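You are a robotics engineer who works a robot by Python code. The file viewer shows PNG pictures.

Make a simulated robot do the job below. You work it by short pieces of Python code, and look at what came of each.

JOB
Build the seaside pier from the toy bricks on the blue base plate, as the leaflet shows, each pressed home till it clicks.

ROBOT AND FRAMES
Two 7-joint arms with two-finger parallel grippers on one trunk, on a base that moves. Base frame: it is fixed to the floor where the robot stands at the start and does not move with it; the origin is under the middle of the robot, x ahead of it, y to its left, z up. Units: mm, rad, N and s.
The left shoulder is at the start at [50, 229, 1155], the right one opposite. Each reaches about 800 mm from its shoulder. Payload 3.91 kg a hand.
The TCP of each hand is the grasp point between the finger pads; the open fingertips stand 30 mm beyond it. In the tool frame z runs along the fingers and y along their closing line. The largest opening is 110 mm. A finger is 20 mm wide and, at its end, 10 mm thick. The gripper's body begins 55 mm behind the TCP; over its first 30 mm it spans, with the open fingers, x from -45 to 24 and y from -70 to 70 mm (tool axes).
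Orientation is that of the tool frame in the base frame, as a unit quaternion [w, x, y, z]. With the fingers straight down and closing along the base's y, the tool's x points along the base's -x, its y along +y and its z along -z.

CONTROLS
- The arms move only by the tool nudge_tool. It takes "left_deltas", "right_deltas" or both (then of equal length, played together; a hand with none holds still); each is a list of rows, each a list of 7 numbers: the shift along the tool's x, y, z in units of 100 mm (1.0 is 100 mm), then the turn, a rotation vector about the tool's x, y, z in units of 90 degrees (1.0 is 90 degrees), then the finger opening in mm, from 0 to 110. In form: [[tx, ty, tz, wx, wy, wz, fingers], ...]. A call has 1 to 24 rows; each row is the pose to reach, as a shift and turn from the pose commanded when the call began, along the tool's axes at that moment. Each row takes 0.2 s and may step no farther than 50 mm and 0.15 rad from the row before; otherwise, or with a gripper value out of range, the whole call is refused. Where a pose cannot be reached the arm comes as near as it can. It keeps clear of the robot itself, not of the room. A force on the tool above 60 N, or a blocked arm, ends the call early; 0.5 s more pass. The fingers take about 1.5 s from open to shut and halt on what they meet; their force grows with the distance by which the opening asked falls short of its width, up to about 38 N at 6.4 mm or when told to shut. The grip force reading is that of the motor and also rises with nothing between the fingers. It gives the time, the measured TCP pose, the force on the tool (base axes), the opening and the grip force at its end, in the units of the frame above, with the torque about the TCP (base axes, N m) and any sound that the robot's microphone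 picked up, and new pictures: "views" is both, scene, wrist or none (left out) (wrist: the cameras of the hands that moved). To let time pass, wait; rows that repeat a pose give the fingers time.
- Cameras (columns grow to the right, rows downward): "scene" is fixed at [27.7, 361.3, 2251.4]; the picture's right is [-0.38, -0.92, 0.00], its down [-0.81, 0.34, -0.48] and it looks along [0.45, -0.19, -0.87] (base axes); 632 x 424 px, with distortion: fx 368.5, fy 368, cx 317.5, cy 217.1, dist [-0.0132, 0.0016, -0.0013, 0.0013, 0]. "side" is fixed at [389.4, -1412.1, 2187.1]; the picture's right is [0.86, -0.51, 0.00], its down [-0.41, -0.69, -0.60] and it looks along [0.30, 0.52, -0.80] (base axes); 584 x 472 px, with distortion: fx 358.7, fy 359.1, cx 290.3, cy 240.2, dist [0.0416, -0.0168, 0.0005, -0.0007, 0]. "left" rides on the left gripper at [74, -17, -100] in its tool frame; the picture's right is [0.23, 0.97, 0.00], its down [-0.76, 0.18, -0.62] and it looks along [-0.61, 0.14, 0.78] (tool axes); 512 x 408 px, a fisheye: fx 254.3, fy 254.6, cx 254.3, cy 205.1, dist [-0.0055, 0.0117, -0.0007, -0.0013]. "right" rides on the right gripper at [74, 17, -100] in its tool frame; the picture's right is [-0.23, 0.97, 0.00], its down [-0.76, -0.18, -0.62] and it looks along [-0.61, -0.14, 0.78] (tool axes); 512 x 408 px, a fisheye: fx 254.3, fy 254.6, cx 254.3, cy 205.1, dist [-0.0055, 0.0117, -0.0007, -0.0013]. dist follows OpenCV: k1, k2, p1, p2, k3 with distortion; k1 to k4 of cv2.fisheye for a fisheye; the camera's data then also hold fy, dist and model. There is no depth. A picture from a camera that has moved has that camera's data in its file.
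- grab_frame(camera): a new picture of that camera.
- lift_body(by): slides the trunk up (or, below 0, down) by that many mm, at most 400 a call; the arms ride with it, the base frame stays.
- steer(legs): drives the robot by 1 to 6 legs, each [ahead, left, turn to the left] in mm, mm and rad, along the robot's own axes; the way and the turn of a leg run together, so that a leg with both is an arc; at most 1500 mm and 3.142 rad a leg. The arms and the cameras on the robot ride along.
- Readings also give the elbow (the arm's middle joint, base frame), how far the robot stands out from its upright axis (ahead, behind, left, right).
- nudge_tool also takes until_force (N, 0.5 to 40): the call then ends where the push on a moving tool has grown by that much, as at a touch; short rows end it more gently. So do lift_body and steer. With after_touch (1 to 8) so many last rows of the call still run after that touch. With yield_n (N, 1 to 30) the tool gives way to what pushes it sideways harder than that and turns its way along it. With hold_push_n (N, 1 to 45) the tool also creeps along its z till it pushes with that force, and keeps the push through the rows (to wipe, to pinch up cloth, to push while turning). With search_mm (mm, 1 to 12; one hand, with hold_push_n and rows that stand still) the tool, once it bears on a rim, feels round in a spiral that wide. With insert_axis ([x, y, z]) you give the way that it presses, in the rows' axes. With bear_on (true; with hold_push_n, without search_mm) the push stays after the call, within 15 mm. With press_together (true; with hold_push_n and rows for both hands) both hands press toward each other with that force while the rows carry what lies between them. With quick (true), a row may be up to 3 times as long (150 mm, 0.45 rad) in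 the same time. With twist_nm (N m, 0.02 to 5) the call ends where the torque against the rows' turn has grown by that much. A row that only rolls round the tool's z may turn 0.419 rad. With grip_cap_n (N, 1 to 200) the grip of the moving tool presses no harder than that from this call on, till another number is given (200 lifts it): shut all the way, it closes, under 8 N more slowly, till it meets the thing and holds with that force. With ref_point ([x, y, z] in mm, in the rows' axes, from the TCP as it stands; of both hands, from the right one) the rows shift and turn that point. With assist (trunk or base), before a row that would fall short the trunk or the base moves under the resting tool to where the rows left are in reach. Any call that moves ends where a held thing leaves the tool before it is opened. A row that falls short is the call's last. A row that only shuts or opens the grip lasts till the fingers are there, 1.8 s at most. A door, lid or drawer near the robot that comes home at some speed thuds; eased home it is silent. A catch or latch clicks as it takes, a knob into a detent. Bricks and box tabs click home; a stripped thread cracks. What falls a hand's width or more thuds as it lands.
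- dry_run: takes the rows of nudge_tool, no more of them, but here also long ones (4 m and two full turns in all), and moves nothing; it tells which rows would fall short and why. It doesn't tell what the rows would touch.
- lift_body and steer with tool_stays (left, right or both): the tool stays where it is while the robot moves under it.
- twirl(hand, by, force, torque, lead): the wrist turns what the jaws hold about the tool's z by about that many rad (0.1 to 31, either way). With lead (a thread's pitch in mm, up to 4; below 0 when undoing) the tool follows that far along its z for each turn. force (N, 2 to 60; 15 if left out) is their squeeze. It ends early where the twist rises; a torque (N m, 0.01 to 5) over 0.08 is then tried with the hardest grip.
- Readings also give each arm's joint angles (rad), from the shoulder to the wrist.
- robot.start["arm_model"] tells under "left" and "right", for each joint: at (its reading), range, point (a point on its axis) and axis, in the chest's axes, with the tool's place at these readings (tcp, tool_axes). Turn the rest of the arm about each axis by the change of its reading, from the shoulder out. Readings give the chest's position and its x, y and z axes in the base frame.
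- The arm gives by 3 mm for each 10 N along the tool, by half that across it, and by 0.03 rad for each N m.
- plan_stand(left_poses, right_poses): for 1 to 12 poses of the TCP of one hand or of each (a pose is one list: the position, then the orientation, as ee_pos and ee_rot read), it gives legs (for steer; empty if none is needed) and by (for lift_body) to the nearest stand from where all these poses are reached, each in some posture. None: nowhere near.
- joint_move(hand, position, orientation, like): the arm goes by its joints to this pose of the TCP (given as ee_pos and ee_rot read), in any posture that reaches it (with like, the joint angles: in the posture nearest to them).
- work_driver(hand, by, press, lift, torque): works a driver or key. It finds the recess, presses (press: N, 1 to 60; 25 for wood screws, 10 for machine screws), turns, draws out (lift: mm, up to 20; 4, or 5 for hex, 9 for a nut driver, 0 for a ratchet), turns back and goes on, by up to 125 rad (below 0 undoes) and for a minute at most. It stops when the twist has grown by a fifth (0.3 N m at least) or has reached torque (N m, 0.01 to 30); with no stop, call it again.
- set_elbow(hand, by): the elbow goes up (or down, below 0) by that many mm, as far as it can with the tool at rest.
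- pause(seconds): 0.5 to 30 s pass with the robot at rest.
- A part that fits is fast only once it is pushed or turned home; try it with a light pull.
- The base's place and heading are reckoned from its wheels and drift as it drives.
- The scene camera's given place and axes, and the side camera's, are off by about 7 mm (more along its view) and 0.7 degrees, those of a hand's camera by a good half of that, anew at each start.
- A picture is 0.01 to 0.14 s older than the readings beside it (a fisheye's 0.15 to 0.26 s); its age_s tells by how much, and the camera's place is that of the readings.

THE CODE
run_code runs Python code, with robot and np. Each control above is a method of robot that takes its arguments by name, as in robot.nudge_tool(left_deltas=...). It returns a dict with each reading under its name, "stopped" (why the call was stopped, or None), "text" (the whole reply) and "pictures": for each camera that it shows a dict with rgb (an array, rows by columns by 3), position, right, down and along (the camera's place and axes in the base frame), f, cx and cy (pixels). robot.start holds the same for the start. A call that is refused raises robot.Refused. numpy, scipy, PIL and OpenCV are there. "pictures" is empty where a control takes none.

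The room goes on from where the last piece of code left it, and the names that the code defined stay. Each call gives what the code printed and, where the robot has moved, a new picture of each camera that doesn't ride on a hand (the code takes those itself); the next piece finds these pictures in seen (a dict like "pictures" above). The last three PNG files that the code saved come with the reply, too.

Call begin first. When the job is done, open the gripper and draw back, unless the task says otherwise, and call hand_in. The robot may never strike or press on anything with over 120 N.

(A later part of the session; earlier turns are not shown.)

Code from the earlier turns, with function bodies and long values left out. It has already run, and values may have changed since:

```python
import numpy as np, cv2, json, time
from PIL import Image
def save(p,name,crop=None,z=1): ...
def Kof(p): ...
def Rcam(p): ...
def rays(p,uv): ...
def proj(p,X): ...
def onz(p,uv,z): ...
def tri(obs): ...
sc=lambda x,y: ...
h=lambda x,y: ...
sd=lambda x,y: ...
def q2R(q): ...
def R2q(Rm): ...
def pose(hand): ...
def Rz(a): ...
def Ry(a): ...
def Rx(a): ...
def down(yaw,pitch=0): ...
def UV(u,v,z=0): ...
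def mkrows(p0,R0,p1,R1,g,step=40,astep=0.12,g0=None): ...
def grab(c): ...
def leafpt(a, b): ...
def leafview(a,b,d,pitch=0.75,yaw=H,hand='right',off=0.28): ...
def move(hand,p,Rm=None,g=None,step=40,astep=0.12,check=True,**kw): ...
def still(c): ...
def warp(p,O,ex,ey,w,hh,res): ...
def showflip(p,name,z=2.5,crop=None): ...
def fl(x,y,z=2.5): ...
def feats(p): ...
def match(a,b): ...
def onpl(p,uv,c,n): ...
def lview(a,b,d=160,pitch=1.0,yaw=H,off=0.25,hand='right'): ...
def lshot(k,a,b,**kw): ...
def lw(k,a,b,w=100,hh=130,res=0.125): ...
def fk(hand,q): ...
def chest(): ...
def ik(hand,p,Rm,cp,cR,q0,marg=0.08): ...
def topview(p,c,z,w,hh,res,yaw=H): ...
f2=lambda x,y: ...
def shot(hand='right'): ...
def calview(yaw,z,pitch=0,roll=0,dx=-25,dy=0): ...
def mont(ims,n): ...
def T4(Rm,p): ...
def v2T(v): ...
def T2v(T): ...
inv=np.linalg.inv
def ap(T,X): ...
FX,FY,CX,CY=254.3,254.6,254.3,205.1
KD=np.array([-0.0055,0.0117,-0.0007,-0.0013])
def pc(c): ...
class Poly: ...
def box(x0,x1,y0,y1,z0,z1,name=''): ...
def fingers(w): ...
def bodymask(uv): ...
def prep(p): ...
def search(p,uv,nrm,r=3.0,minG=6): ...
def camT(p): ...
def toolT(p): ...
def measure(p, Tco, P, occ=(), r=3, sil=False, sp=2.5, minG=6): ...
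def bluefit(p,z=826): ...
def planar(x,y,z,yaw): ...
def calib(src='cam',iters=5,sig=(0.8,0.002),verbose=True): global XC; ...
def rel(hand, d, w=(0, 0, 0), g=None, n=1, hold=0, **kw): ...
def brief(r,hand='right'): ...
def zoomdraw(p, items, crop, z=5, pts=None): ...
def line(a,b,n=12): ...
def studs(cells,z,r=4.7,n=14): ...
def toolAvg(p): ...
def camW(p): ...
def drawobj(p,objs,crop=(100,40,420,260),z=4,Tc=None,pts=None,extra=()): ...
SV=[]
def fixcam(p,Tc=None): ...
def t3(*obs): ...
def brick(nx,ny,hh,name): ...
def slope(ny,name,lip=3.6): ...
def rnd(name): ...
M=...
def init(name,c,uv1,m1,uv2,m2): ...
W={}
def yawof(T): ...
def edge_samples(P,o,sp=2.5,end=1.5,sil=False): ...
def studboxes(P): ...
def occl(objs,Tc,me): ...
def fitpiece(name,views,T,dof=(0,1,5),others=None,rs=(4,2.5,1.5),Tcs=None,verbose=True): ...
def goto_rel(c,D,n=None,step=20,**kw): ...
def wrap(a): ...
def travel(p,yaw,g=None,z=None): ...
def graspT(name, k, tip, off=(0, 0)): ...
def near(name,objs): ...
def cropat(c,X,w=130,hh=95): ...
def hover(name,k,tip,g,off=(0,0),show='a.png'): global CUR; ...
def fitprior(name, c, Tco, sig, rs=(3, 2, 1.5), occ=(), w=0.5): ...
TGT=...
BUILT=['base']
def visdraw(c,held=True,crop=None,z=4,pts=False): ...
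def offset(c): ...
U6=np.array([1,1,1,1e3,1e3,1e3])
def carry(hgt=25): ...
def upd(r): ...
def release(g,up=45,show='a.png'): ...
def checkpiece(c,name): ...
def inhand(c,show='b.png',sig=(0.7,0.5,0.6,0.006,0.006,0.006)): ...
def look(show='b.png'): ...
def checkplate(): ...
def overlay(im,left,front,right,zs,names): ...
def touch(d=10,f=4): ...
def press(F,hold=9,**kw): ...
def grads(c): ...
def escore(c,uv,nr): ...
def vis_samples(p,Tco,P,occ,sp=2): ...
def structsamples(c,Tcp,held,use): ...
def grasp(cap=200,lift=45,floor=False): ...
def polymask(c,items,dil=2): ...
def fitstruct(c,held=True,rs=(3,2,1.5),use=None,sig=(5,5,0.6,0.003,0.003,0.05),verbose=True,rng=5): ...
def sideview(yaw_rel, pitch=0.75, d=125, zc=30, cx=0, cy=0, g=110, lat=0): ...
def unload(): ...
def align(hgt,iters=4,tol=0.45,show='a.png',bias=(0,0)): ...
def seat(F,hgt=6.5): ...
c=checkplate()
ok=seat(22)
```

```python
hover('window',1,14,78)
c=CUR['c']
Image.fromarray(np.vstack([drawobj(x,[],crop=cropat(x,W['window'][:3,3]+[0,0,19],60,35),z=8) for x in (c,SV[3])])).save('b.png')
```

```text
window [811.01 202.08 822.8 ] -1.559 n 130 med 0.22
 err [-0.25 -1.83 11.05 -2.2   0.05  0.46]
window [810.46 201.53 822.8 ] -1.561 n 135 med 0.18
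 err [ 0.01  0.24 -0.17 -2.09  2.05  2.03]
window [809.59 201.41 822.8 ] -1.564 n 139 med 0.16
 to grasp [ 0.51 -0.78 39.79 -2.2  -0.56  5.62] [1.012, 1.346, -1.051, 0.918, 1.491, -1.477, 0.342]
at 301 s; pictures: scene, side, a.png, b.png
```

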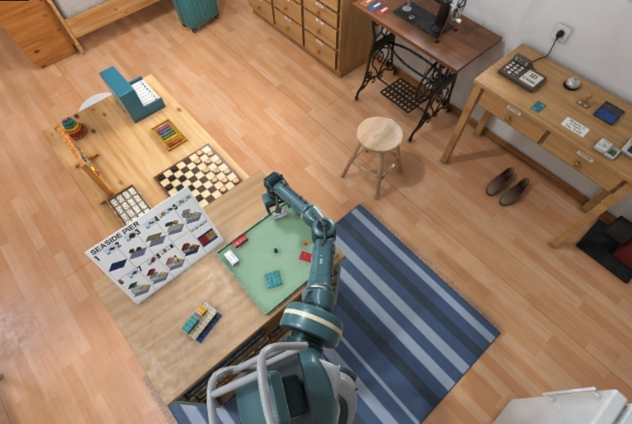

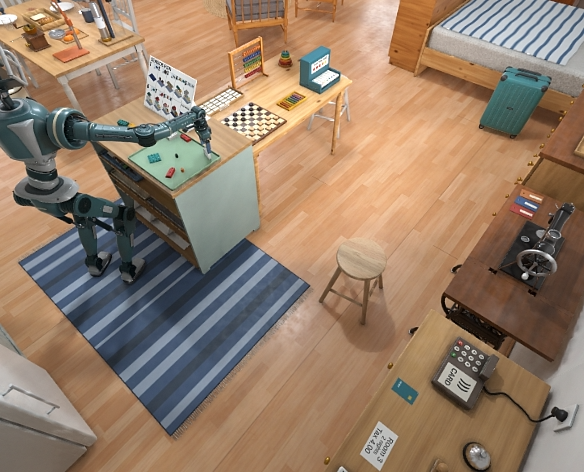

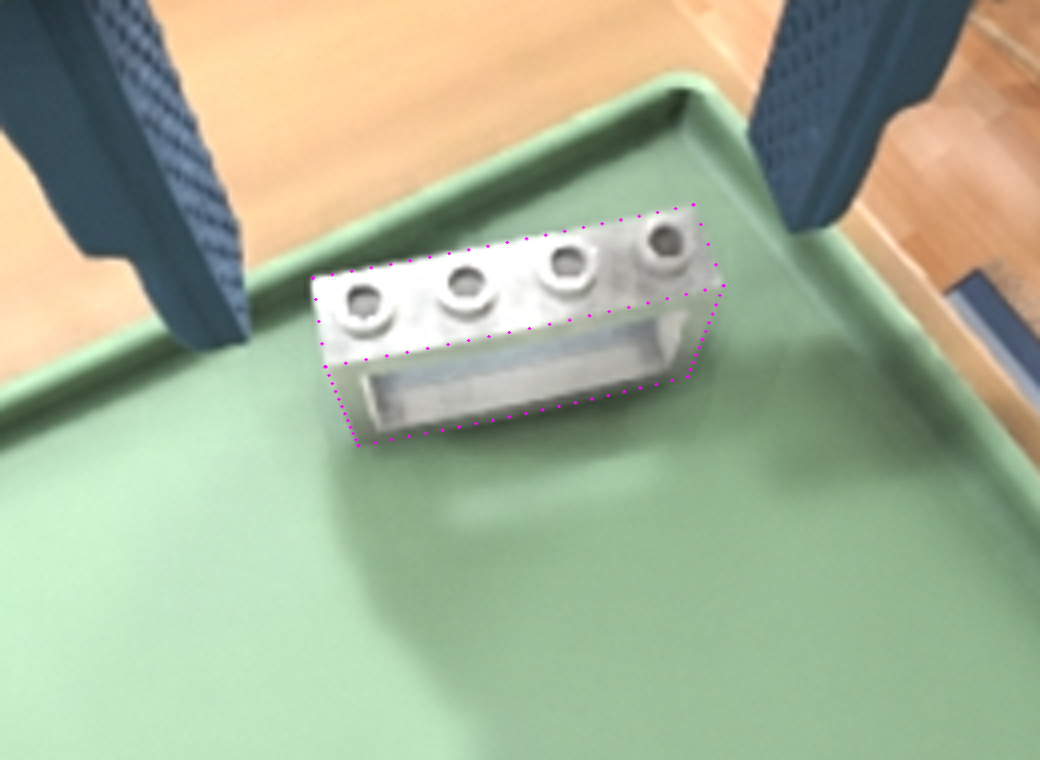

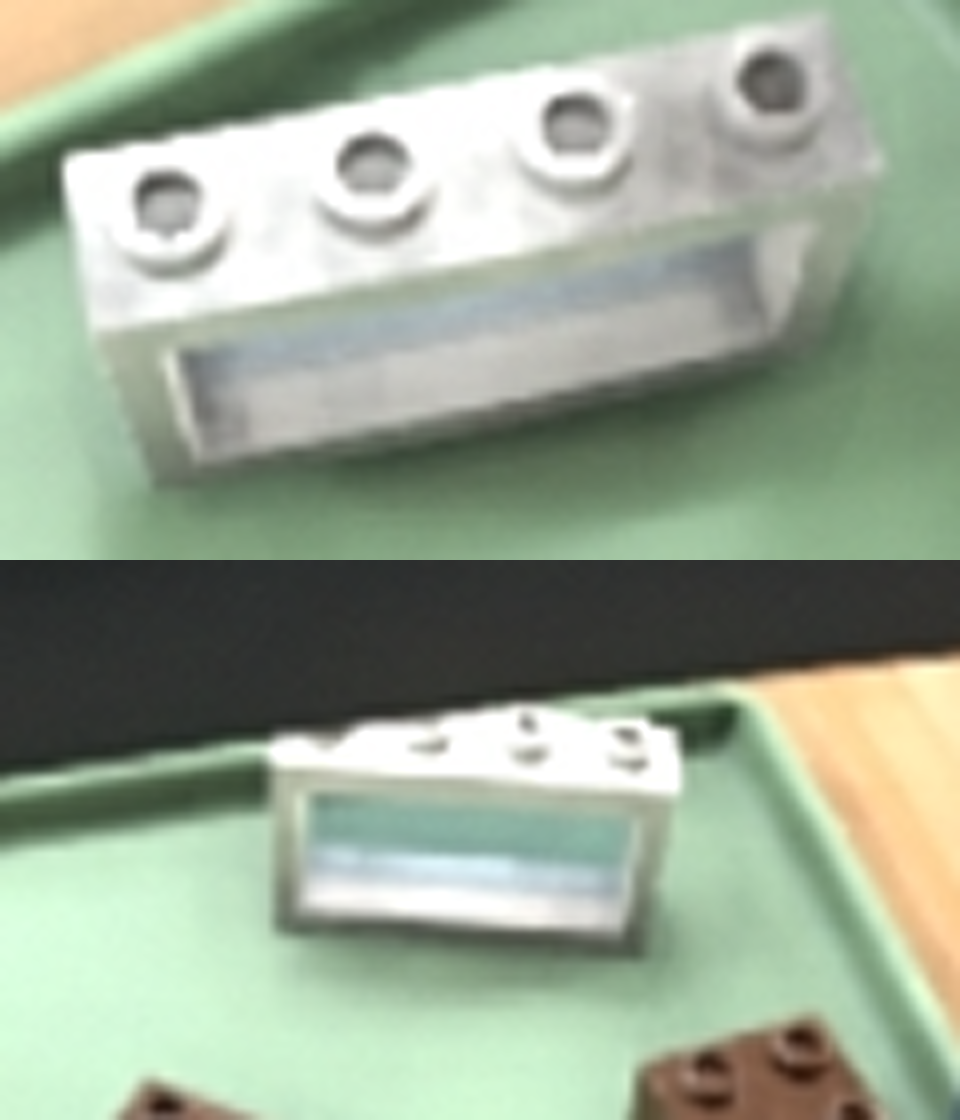

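```python
grasp()
carry(35); c=checkplate(); Image.fromarray(visdraw(c)).save('a.png'); print(c['q'])
```

```text
window [810.82 202.28 822.8 ] -1.565 n 139 med 0.23
 at grasp [ 0.11 -0.05 -0.03 -1.78  1.79 -1.25]
 grip 62.9 37.7 [-0.2, -0.6, -0.9]
 grip 62.9 38.1 None
 in hand vs nominal [ 0.24 -0.22 -0.16 -4.31 -0.18  1.3 ] n 118 med 0.16
yaw 0.5759279559050426
 plate [490.38 645.36 824.  ] -0.9921 tilt [ 2.04 -1.05] n 341 / 344 med 0.17 {'base': (152, 0.17), 'tan': (155, 0.17), 'teal': (28, 0.15), 'yellow': (6, 0.31)}
 moved [-0.6   0.88  0.    0.    0.    1.52]
[1.292, 0.501, -1.346, 1.655, 1.339, -1.682, 1.34]
at 314 s; pictures: scene, side, b.png, a.png
```

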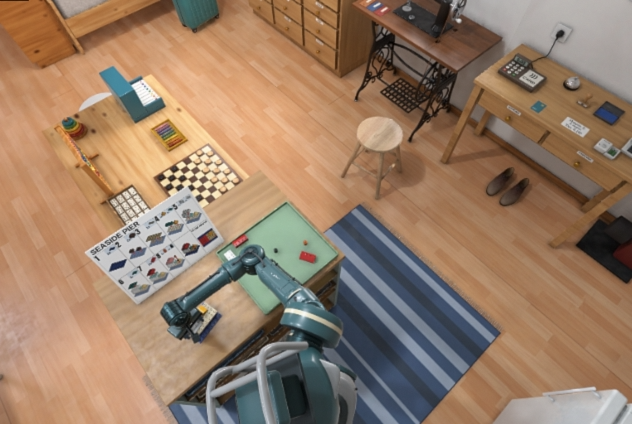

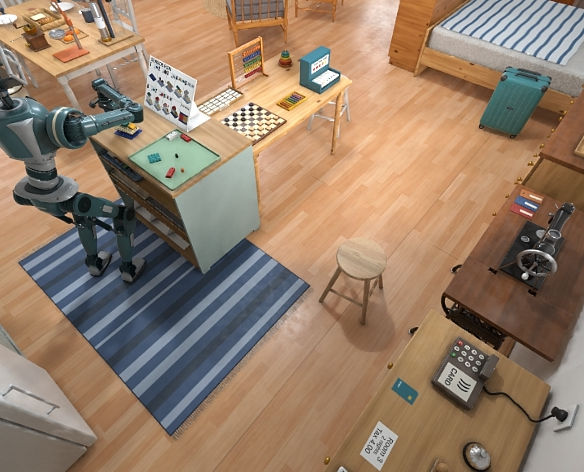

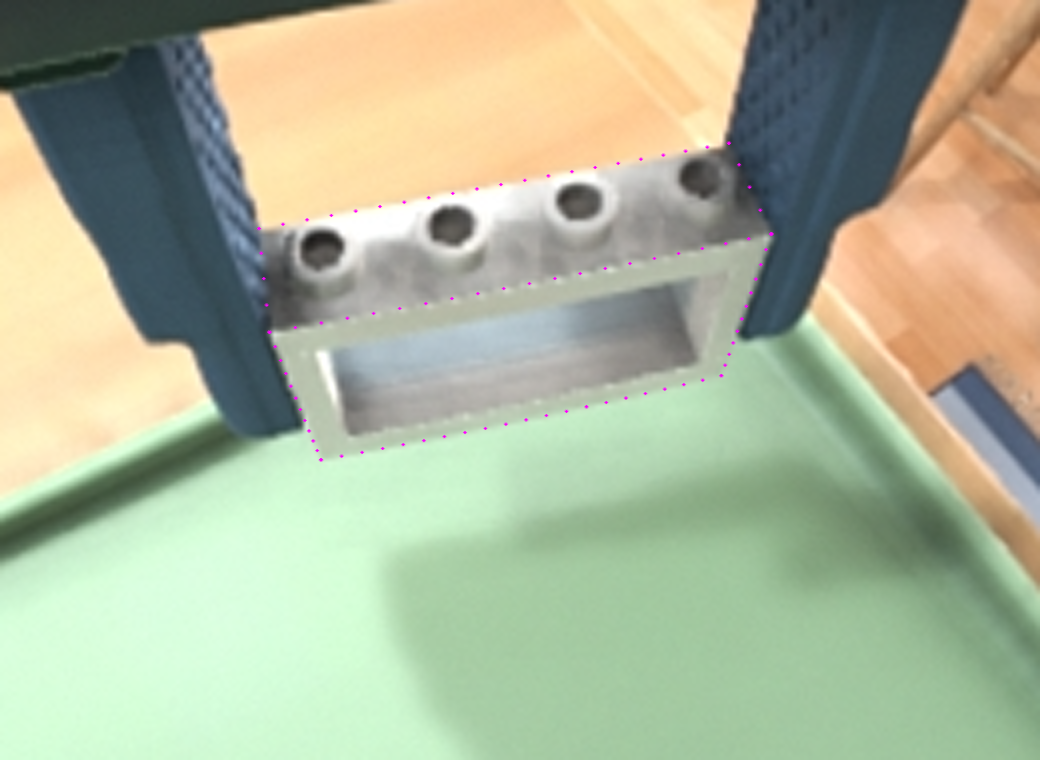

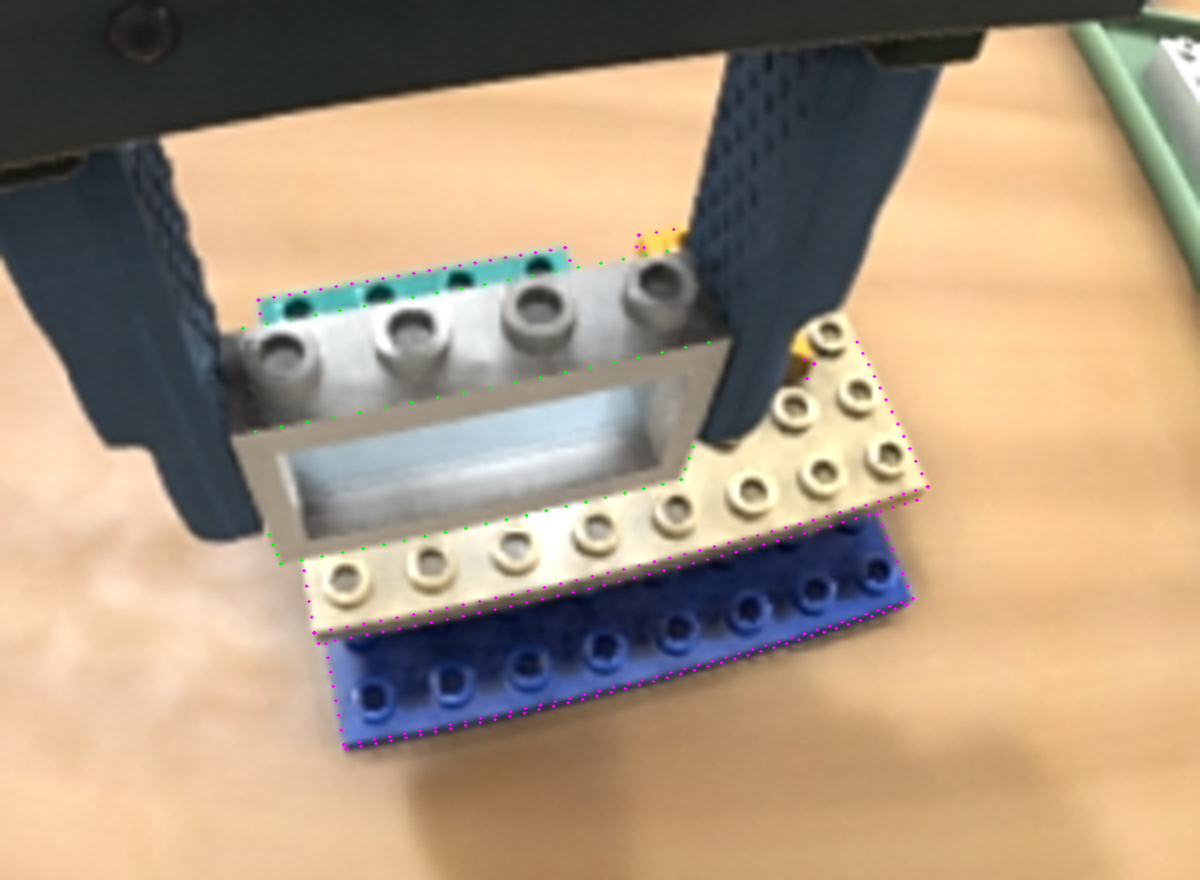

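```python
ok=seat(17); print(ok)
if ok: release(74,up=55,show='b.png')
```

```text
in hand vs nominal [ 0.14 -0.13 -0.16 -1.68 -0.13  1.56] n 118 med 0.19
 plate [490.15 645.43 823.84] -0.9925 tilt [ 1.5  -0.86] n 340 / 343 med 0.14 
 offset [ -0.44  -0.91  37.31 -11.44  -2.94   7.27]
 in hand vs nominal [ 0.21 -0.38 -0.02 -5.19 -0.34  1.36] n 117 med 0.17
 plate [490.31 645.37 824.61] -0.9915 tilt [-3.18  1.26] n 362 / 365 med 0.19 
 offset [-0.35 -0.73  6.07 -2.09 -1.79  4.64]
 in hand vs nominal [ 0.2  -0.41  0.03 -5.08 -0.22  1.41] n 118 med 0.15
 plate [489.98 645.   824.44] -0.9919 tilt [-2.58  1.73] n 366 / 368 med 0.19 
 offset [-0.24 -0.72  6.27 -2.49 -1.66 -4.63]
 in hand vs nominal [ 0.25 -0.38 -0.02 -4.76 -0.56  1.64] n 116 med 0.17
 plate [489.07 644.96 823.81] -0.9924 tilt [-3.    1.25] n 366 / 368 med 0.21 
 offset [ 0.03  0.02  6.31 -2.24 -1.96 -3.74]
 touch True [452.3, 659.4, 897.5] [-0.1, 0.6, -0.2] None
 in hand vs nominal [ 0.24 -0.34 -0.08 -4.78 -0.4   1.18] n 115 med 0.15
 plate [489.47 645.   824.97] -0.9931 tilt [-3.26  0.97] n 368 / 368 med 0.18 
 offset [-0.11  0.24  3.2  -3.15 -1.19 -3.56]
 press 17 pos [451.9, 659.1, 895.0] force [-0.4, -2.9, 16.9] torque [-0.2, -0.01, -0.04] grip 62.9 HEARD: click stopped None
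 in hand vs nominal [ 0.22 -0.3  -0.08 -4.31 -0.43  0.59] n 119 med 0.17
 plate [489.35 644.89 825.04] -0.9915 tilt [-1.53  1.52] n 338 / 350 med 0.21 
 offset [-0.19  0.4  -0.3  -0.76 -3.33 -4.43]
True
 force [-0.45, -0.27, 1.74]
{'time_s': 326.2, 'ee_pos': [452.3, 658.7, 892.3], 'contact_force': [1.4, 0.4, 0.8], 'mean force': [-0.1, 0.03, 0.77], 'torque': [0.0, -0.01, 0.0], 'grip_width': 73.8, 'grasp_force': 0.0}
 plate [490.2  645.93 824.18] -0.9919 tilt [-1.23  0.7 ] n 606 / 615 med 0.18 {'base': (152, 0.41), 'tan': (152, 0.11), 'teal': (98, 0.13), 'yellow': (61, 0.26), 'window': (143, 0.15)}
  window vs its place [  0.32  -1.97  -0.08 -50.84 -10.25  -5.14] 196 0.35
at 329 s; pictures: scene, side, b.png
```

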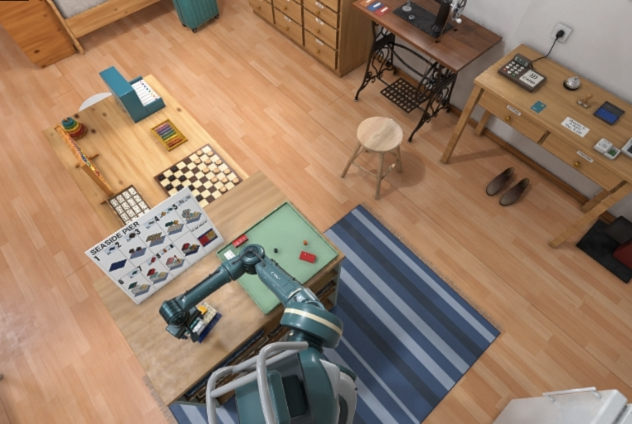

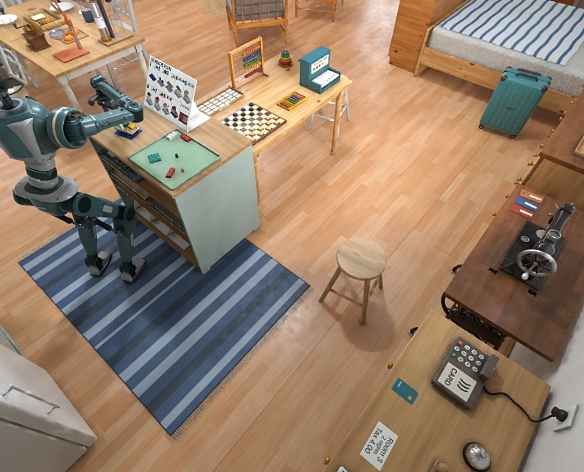

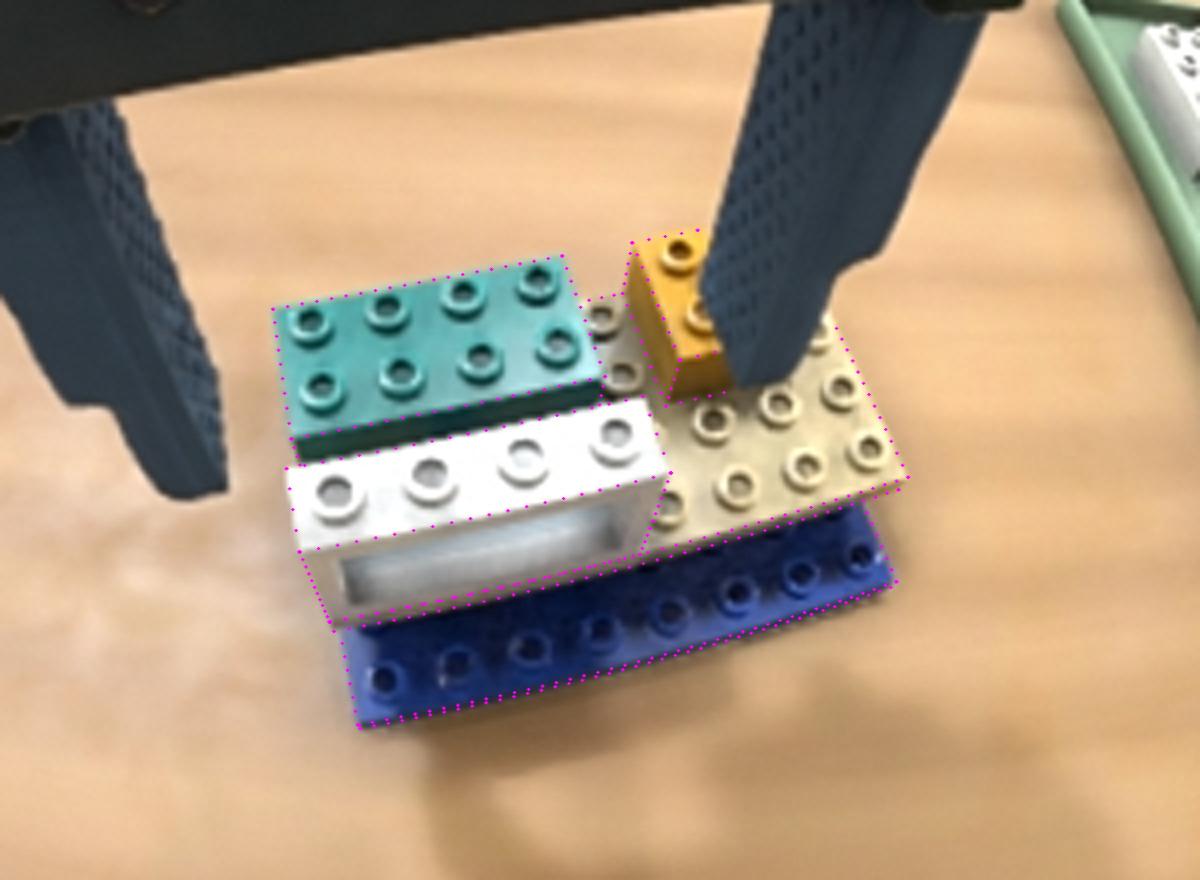

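```python
hover('white',1,6.5,76)
```

```text
white [696.91 462.31 822.8 ] 0.322 n 135 med 0.2
 err [-0.37 -0.8  10.33 -6.8  -0.06 -1.04]
white [696.7  462.33 822.8 ] 0.322 n 132 med 0.17
 err [-0.45  0.21 -0.01 -6.38  0.31 -1.26]
white [696.5  462.39 822.8 ] 0.317 n 134 med 0.28
 to grasp [ 0.51  0.29 29.43  7.6  -2.04  3.22] [1.196, 1.059, -1.309, 1.395, 1.41, -1.478, -0.763]
at 336 s; pictures: scene, side, a.png
```

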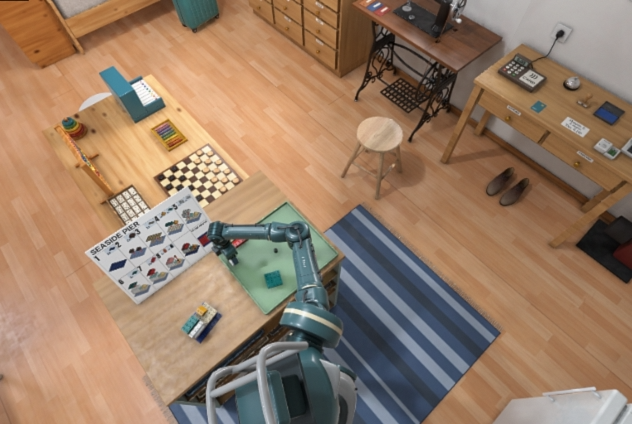

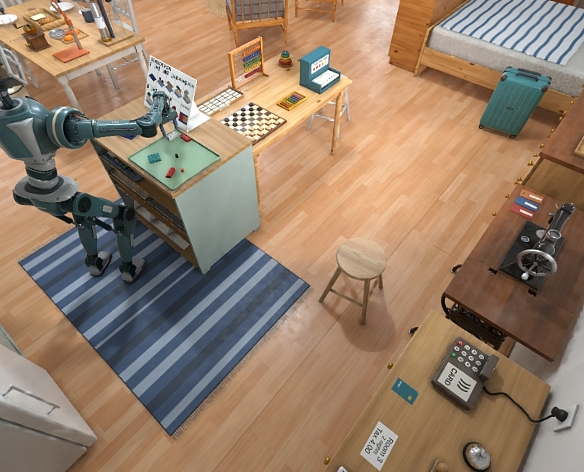

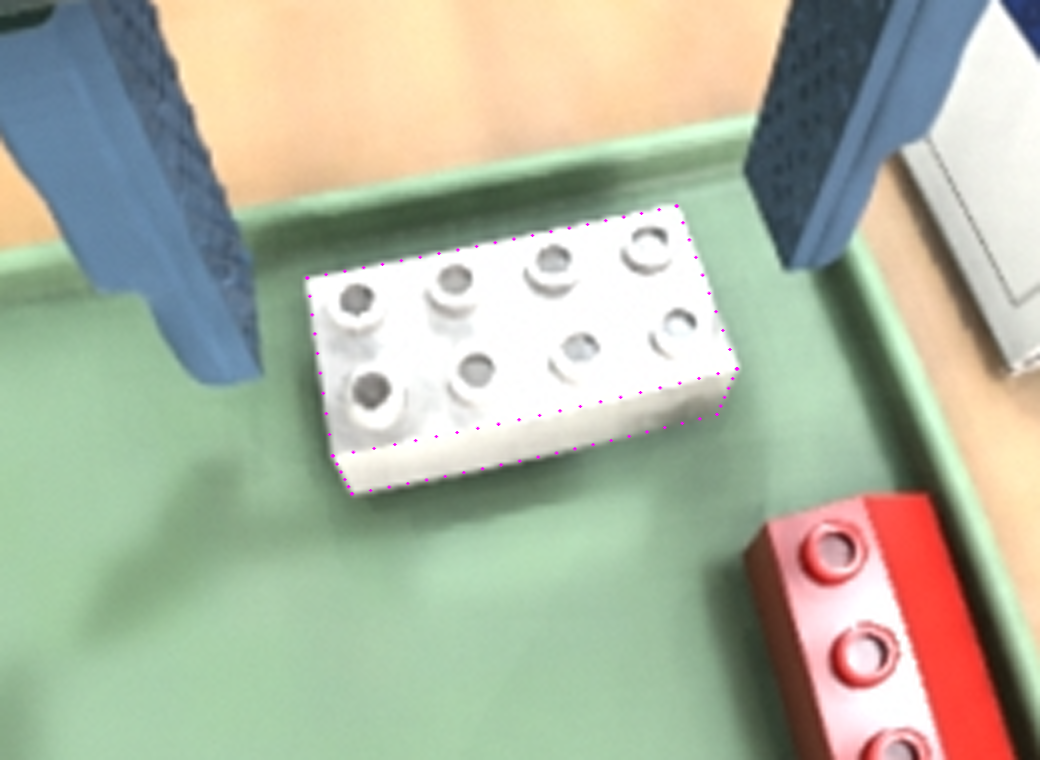

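```python
SAFE=1000
grasp()
carry(35); c=checkplate(); Image.fromarray(visdraw(c)).save('a.png'); print(c['q'])
```

```text
white [696.3  462.07 822.8 ] 0.321 n 134 med 0.18
 at grasp [-0.33  0.08 -1.89  3.4   4.89 -0.13]
white [696.14 462.7  822.8 ] 0.315 n 132 med 0.23
 grip 62.3 38.2 [0.2, 0.4, -0.7]
 grip 62.3 37.8 None
 in hand vs nominal [ 0.23 -0.16 -0.03 -4.43  0.06 -2.96] n 126 med 0.25
yaw 0.5818930673619936
 plate [490.2  645.72 824.07] -0.9907 tilt [ 1.96 -0.01] n 632 / 661 med 0.24 {'base': (148, 0.12), 'tan': (172, 0.29), 'teal': (86, 0.3), 'yellow': (87, 0.23), 'window': (139, 0.49)}
 moved [ 0.18 -0.13  0.    0.    0.    1.14]
[1.304, 0.45, -1.3, 1.477, 1.318, -1.696, 1.201]
at 348 s; pictures: scene, side, b.png, a.png
```

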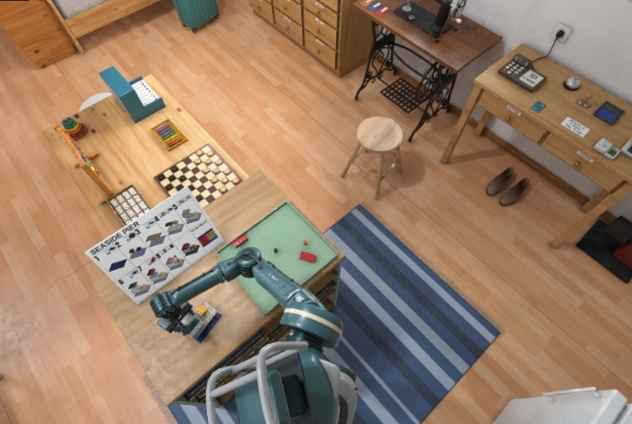

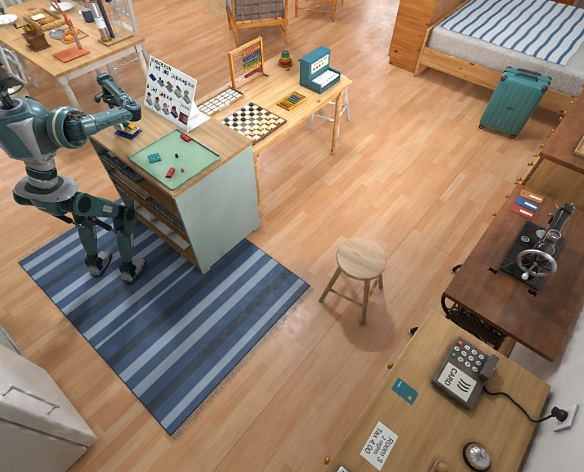

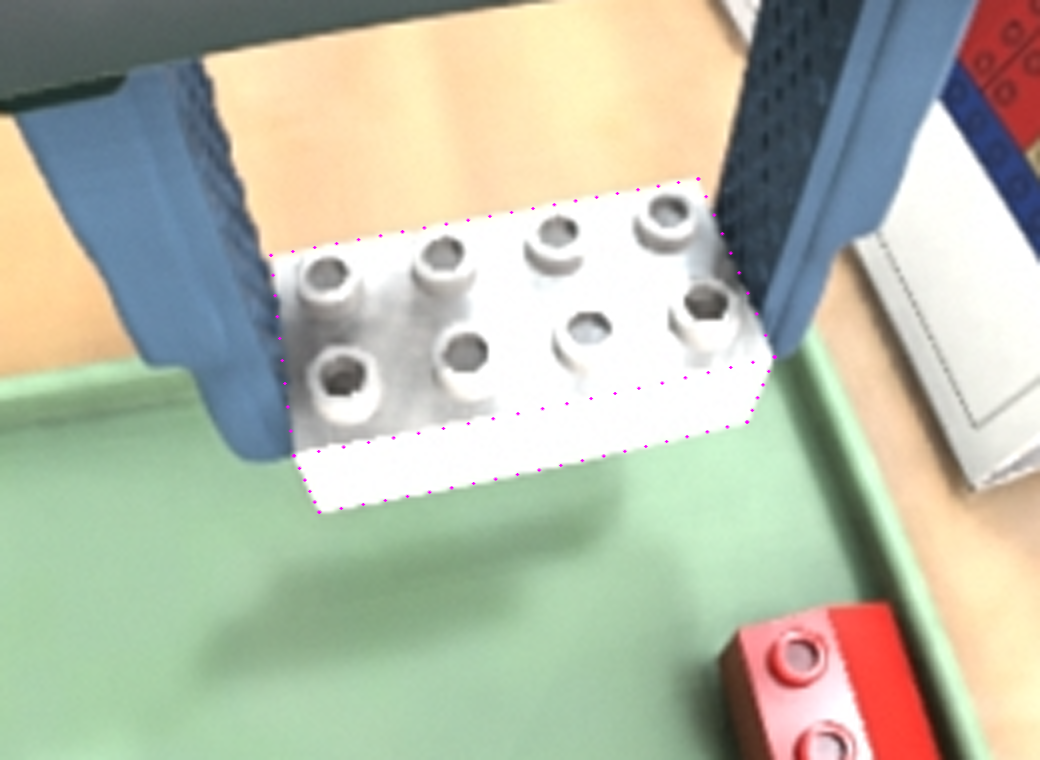

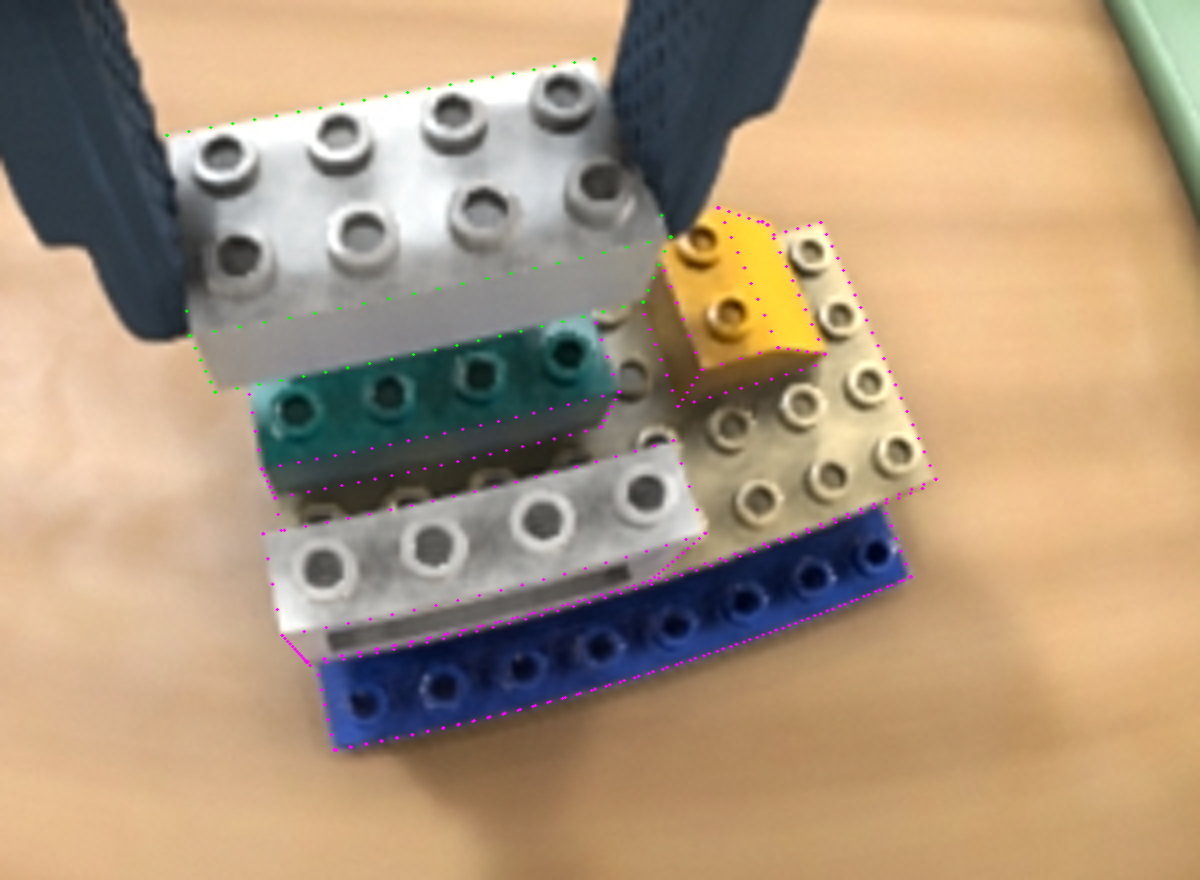

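```python
ok=seat(25); print(ok)
if ok: release(74,up=50,show='b.png')
```

```text
in hand vs nominal [ 0.39  0.32 -0.55 -2.56 -1.09  0.64] n 137 med 0.17
 plate [490.28 644.94 824.49] -0.9915 tilt [ 2.65 -0.06] n 629 / 661 med 0.24 
 offset [-1.97  2.21 33.57 -6.87 -0.26  8.2 ]
 in hand vs nominal [ 0.48  0.25 -0.46  0.14 -0.72  1.05] n 147 med 0.13
 plate [490.02 645.74 825.33] -0.9907 tilt [ 0.39 -0.52] n 602 / 625 med 0.20 
 offset [ 0.11 -0.09  6.23  3.94  4.98  1.49]
 touch True [486.0, 681.6, 910.2] [0.5, -0.3, 0.5] None
 in hand vs nominal [ 0.44  0.28 -0.58 -0.72 -0.44 -0.19] n 147 med 0.11
 plate [490.37 645.53 824.58] -0.9924 tilt [ 0.21 -0.77] n 593 / 619 med 0.18 
 offset [ 0.05 -0.04  3.8   2.87  4.97  1.2 ]
 press 25 pos [485.8, 681.8, 905.0] force [1.1, -3.1, 25.7] torque [-0.26, -0.01, -0.02] grip 62.3 HEARD: click stopped None
 in hand vs nominal [ 0.44  0.37 -0.67  0.54 -0.37 -0.41] n 145 med 0.10
 plate [490.38 645.96 823.32] -0.9941 tilt [-4.92  0.02] n 547 / 584 med 0.24 
 offset [-0.03  0.14 -0.06 12.72  2.02  1.11]
True
 force [-0.05, -0.08, 2.15]
{'time_s': 359.7, 'ee_pos': [485.3, 679.3, 903.9], 'contact_force': [-0.4, 0.1, -0.4], 'mean force': [-0.29, 0.34, 1.44], 'torque': [0.0, -0.01, 0.01], 'grip_width': 74.3, 'grasp_force': 0.0}
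 plate [492.56 642.   823.8 ] -0.9897 tilt [-1.17  0.8 ] n 790 / 813 med 0.23 {'base': (154, 0.14), 'tan': (175, 0.28), 'teal': (68, 0.21), 'yellow': (110, 0.21), 'window': (143, 0.62), 'white': (140, 0.21)}
  white vs its place [-0.02  0.01  0.4  10.33 -6.16 -3.42] 191 0.14
at 362 s; pictures: scene, side, b.png
```

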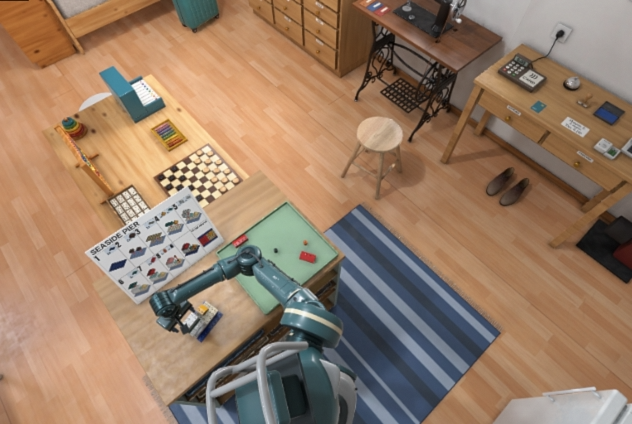

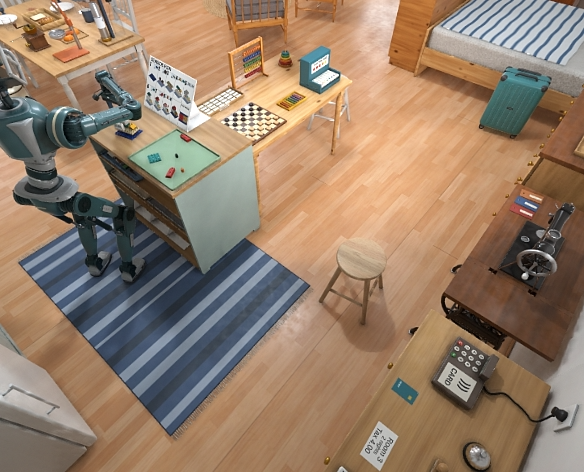

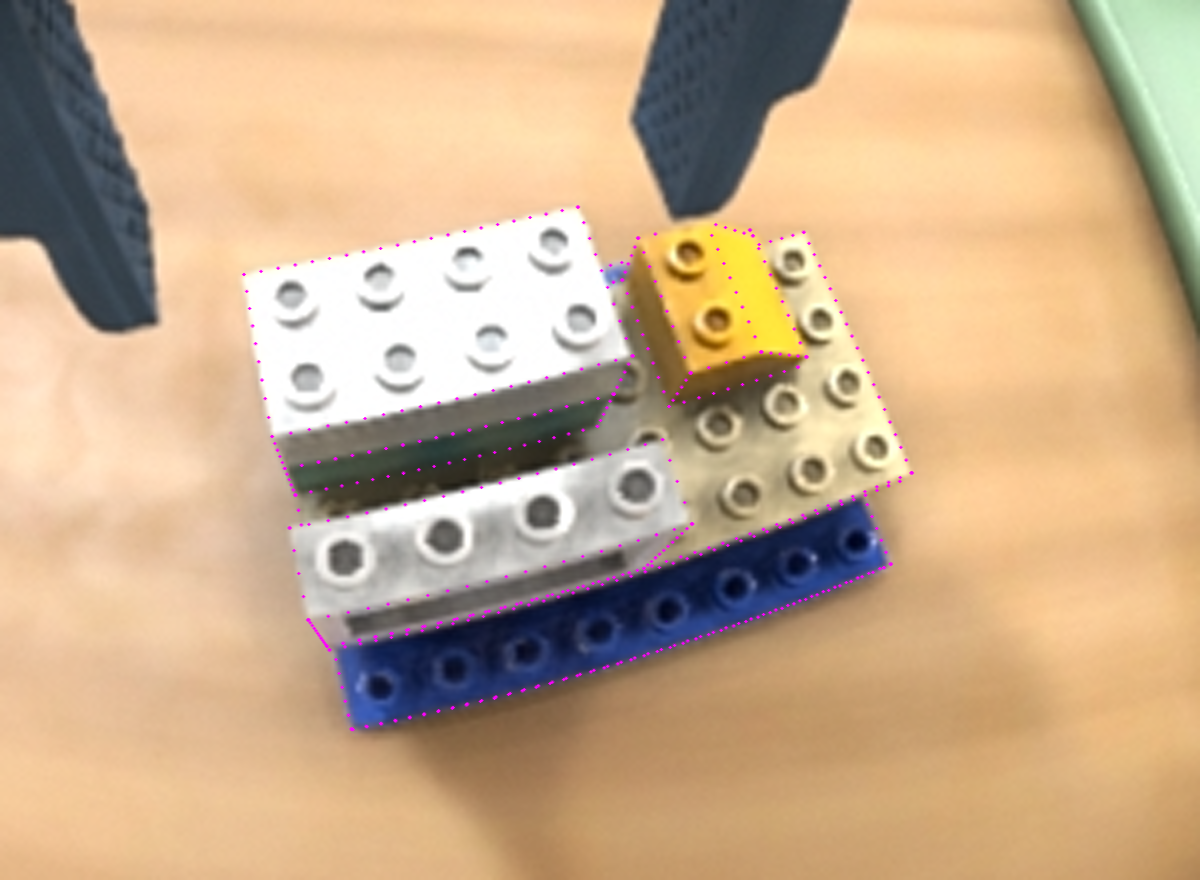

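```python
hover('tealp',1,0.6,80,off=(0,2.5))
grasp(floor=True)
carry(30); c=checkplate(); Image.fromarray(visdraw(c)).save('c.png'); print(c['q'])
```

```text
tealp [542.85 330.84 822.8 ] -1.672 n 157 med 0.18
 err [-0.23 -0.    9.45 -1.67 -2.09 -5.16]
tealp [543.51 331.15 822.8 ] -1.674 n 153 med 0.17
 err [-0.45 -0.53  0.32 -1.65  3.44  2.07]
tealp [543.64 330.64 822.8 ] -1.676 n 154 med 0.28
 to grasp [ 0.69 -0.03 21.17 -1.8   3.15  2.67] [1.004, 1.627, -1.398, 2.187, 1.358, -1.236, 1.51]
tealp [544.76 331.29 822.8 ] -1.676 n 152 med 0.32
 at grasp [-0.52 -0.47  4.17  1.34 -4.15  2.81]
 touch True [547.1, 330.5, 854.3] [-0.3, 0.7, 0.2] None
tealp [543.46 331.62 822.8 ] -1.676 n 153 med 0.44
 grip 62.6 37.6 [-0.1, 0.0, 0.4]
 grip 62.6 37.6 None
 in hand vs nominal [ 0.23 -0.78 -1.98  0.26  0.65  2.07] n 163 med 0.13
yaw 0.5790250073934574
 plate [491.53 640.75 823.76] -0.9888 tilt [5.75 0.47] n 466 / 474 med 0.45 {'base': (149, 0.25), 'tan': (168, 0.49), 'yellow': (44, 0.6), 'window': (105, 0.6)}
 moved [ 0.48 -1.55  0.    0.    0.    0.85]
[1.351, 0.496, -1.349, 1.56, 1.375, -1.679, 1.26]
at 383 s; pictures: scene, side, a.png, b.png, c.png
```

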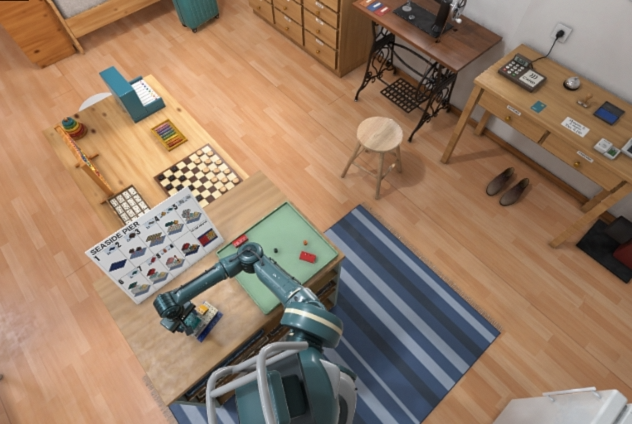

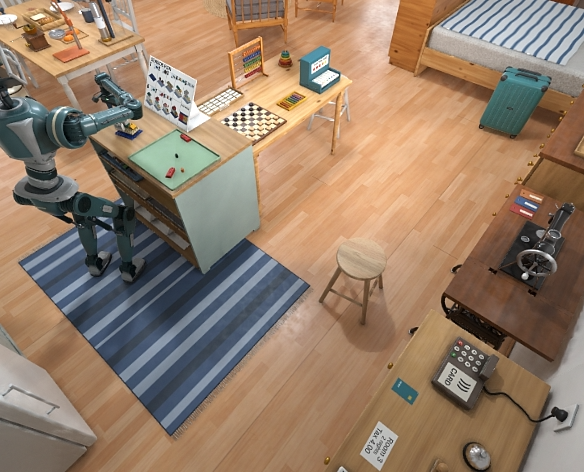

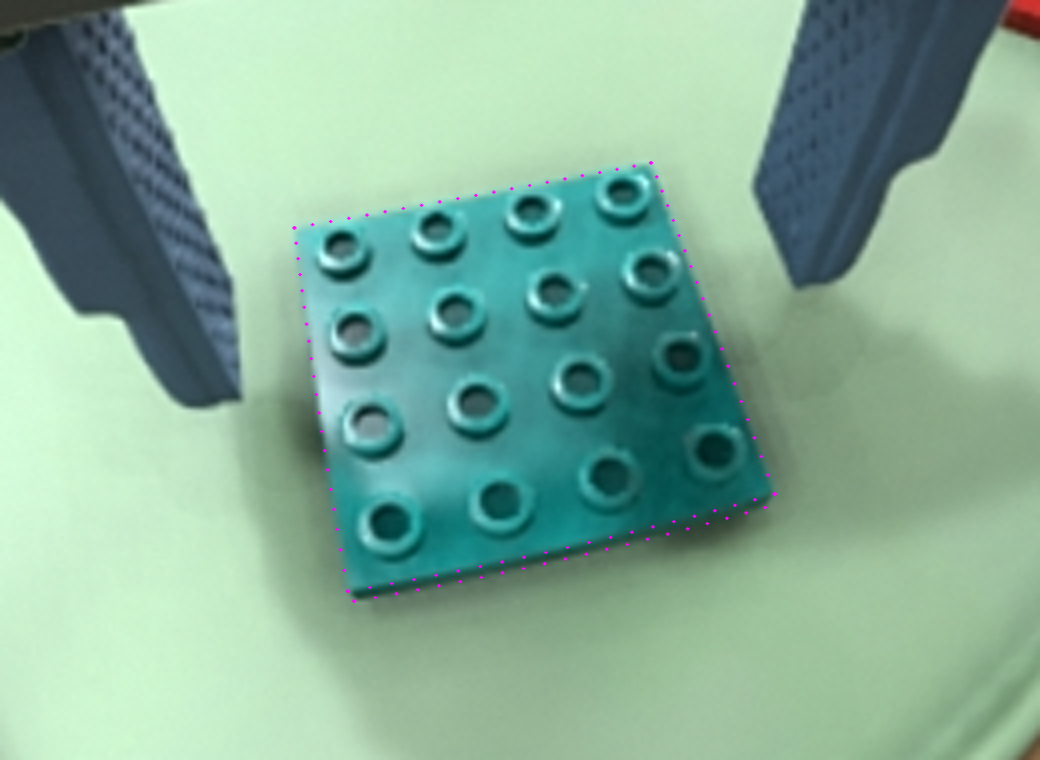

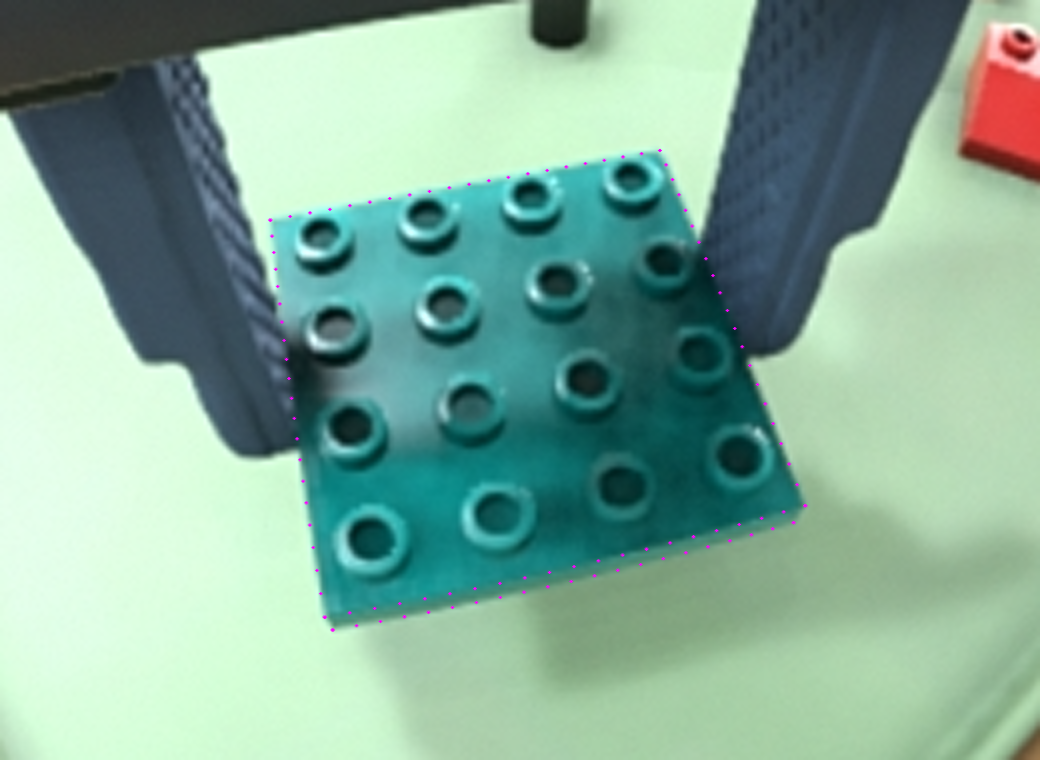

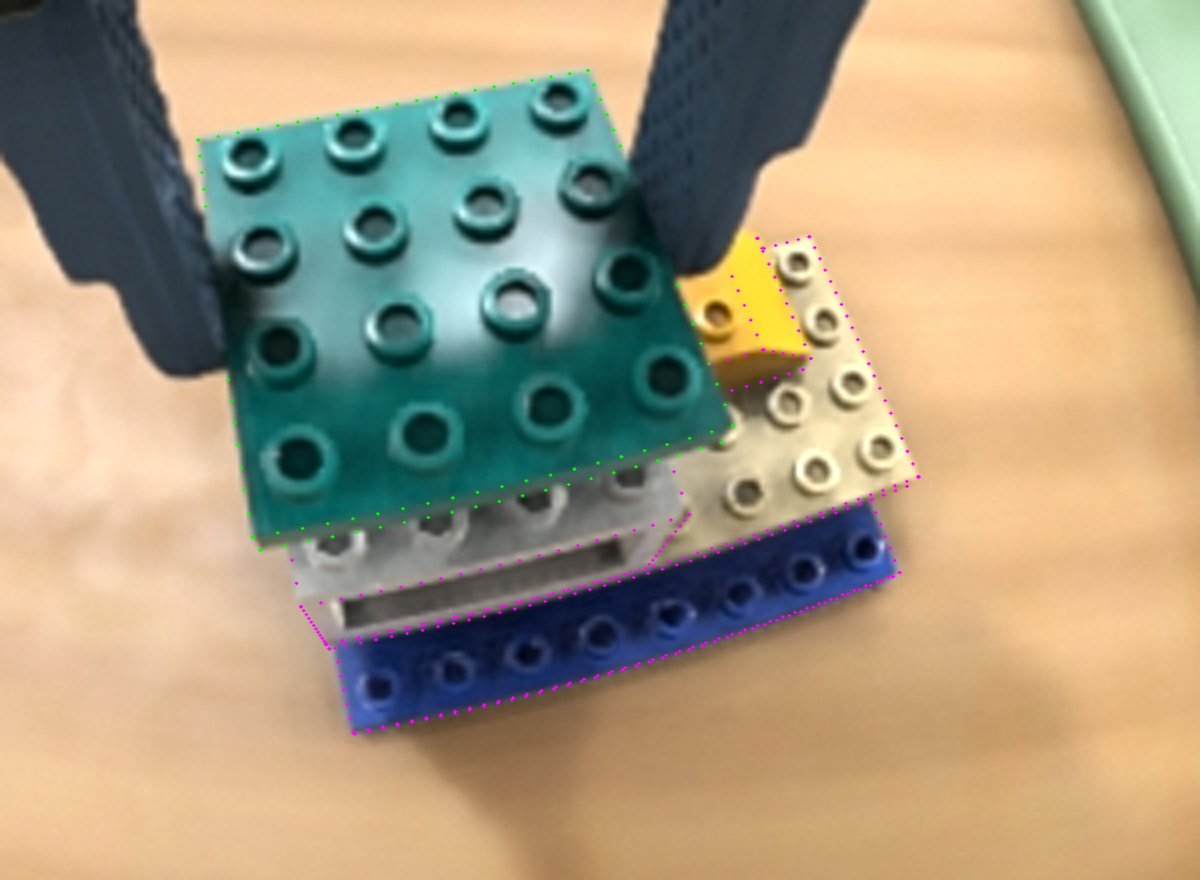

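```python
from scipy.spatial import cKDTree
_ss=structsamples
def structsamples(c,Tcp,held,use):
    X,nr,KS=_ss(c,Tcp,held,use)
    Xc=ap(Tcp,X); uv=pc(Xc); Ln=np.linalg.norm(Xc,axis=1)
    # depth jump test: rays 0.7 px to each side
    cam=dict(model='fisheye',cx=CX,cy=CY,f=FX,fy=FY,dist=KD,right=[1,0,0],down=[0,1,0],along=[0,0,1])
    def hit(u):
        d=rays(cam,u); E=d*(Ln+7)[:,None]; m=np.zeros(len(u),bool)
        for k in BUILT:
            iq=inv(Tcp@TGT[k]); m|=M[k].hits(iq[:3,3],ap(iq,E),grow=0.0,eps=0)
        return m
    jump=hit(uv+0.45*nr)!=hit(uv-0.45*nr)
    keep=np.ones(len(X),bool); tr=cKDTree(uv)
    for i,js in enumerate(tr.query_ball_point(uv,4.5)):
        js=np.array(js); dn=abs((uv[js]-uv[i])@nr[i]); par=abs(nr[js]@nr[i])>0.9
        m=par&(dn>0.35)&(dn<3.8)
        if m.any() and (not jump[i] or jump[js[m]].any()): keep[i]=False
    c['kept']=X[keep]
    return X[keep],nr[keep],KS[keep]
fitstruct(c,verbose=2); print(offset(c)*U6)
im=zoomdraw(c,[(ap(inv(camW(c))@c['Tp'],c['kept']),(255,0,255))],cropat(c,c['Tp'][:3,3]+[0,0,20],110,90),5); Image.fromarray(im).save('a.png')
```

```text
plate [491.73 641.02 823.8 ] -0.9897 tilt [ 2.17 -0.35] n 239 / 241 med 0.29 {'base': (23, 0.28), 'tan': (99, 0.1), 'yellow': (45, 0.44), 'window': (72, 0.94)}
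[-1.11  1.5  29.31 -0.23  4.32  2.46]
at 383 s; pictures: a.png
```

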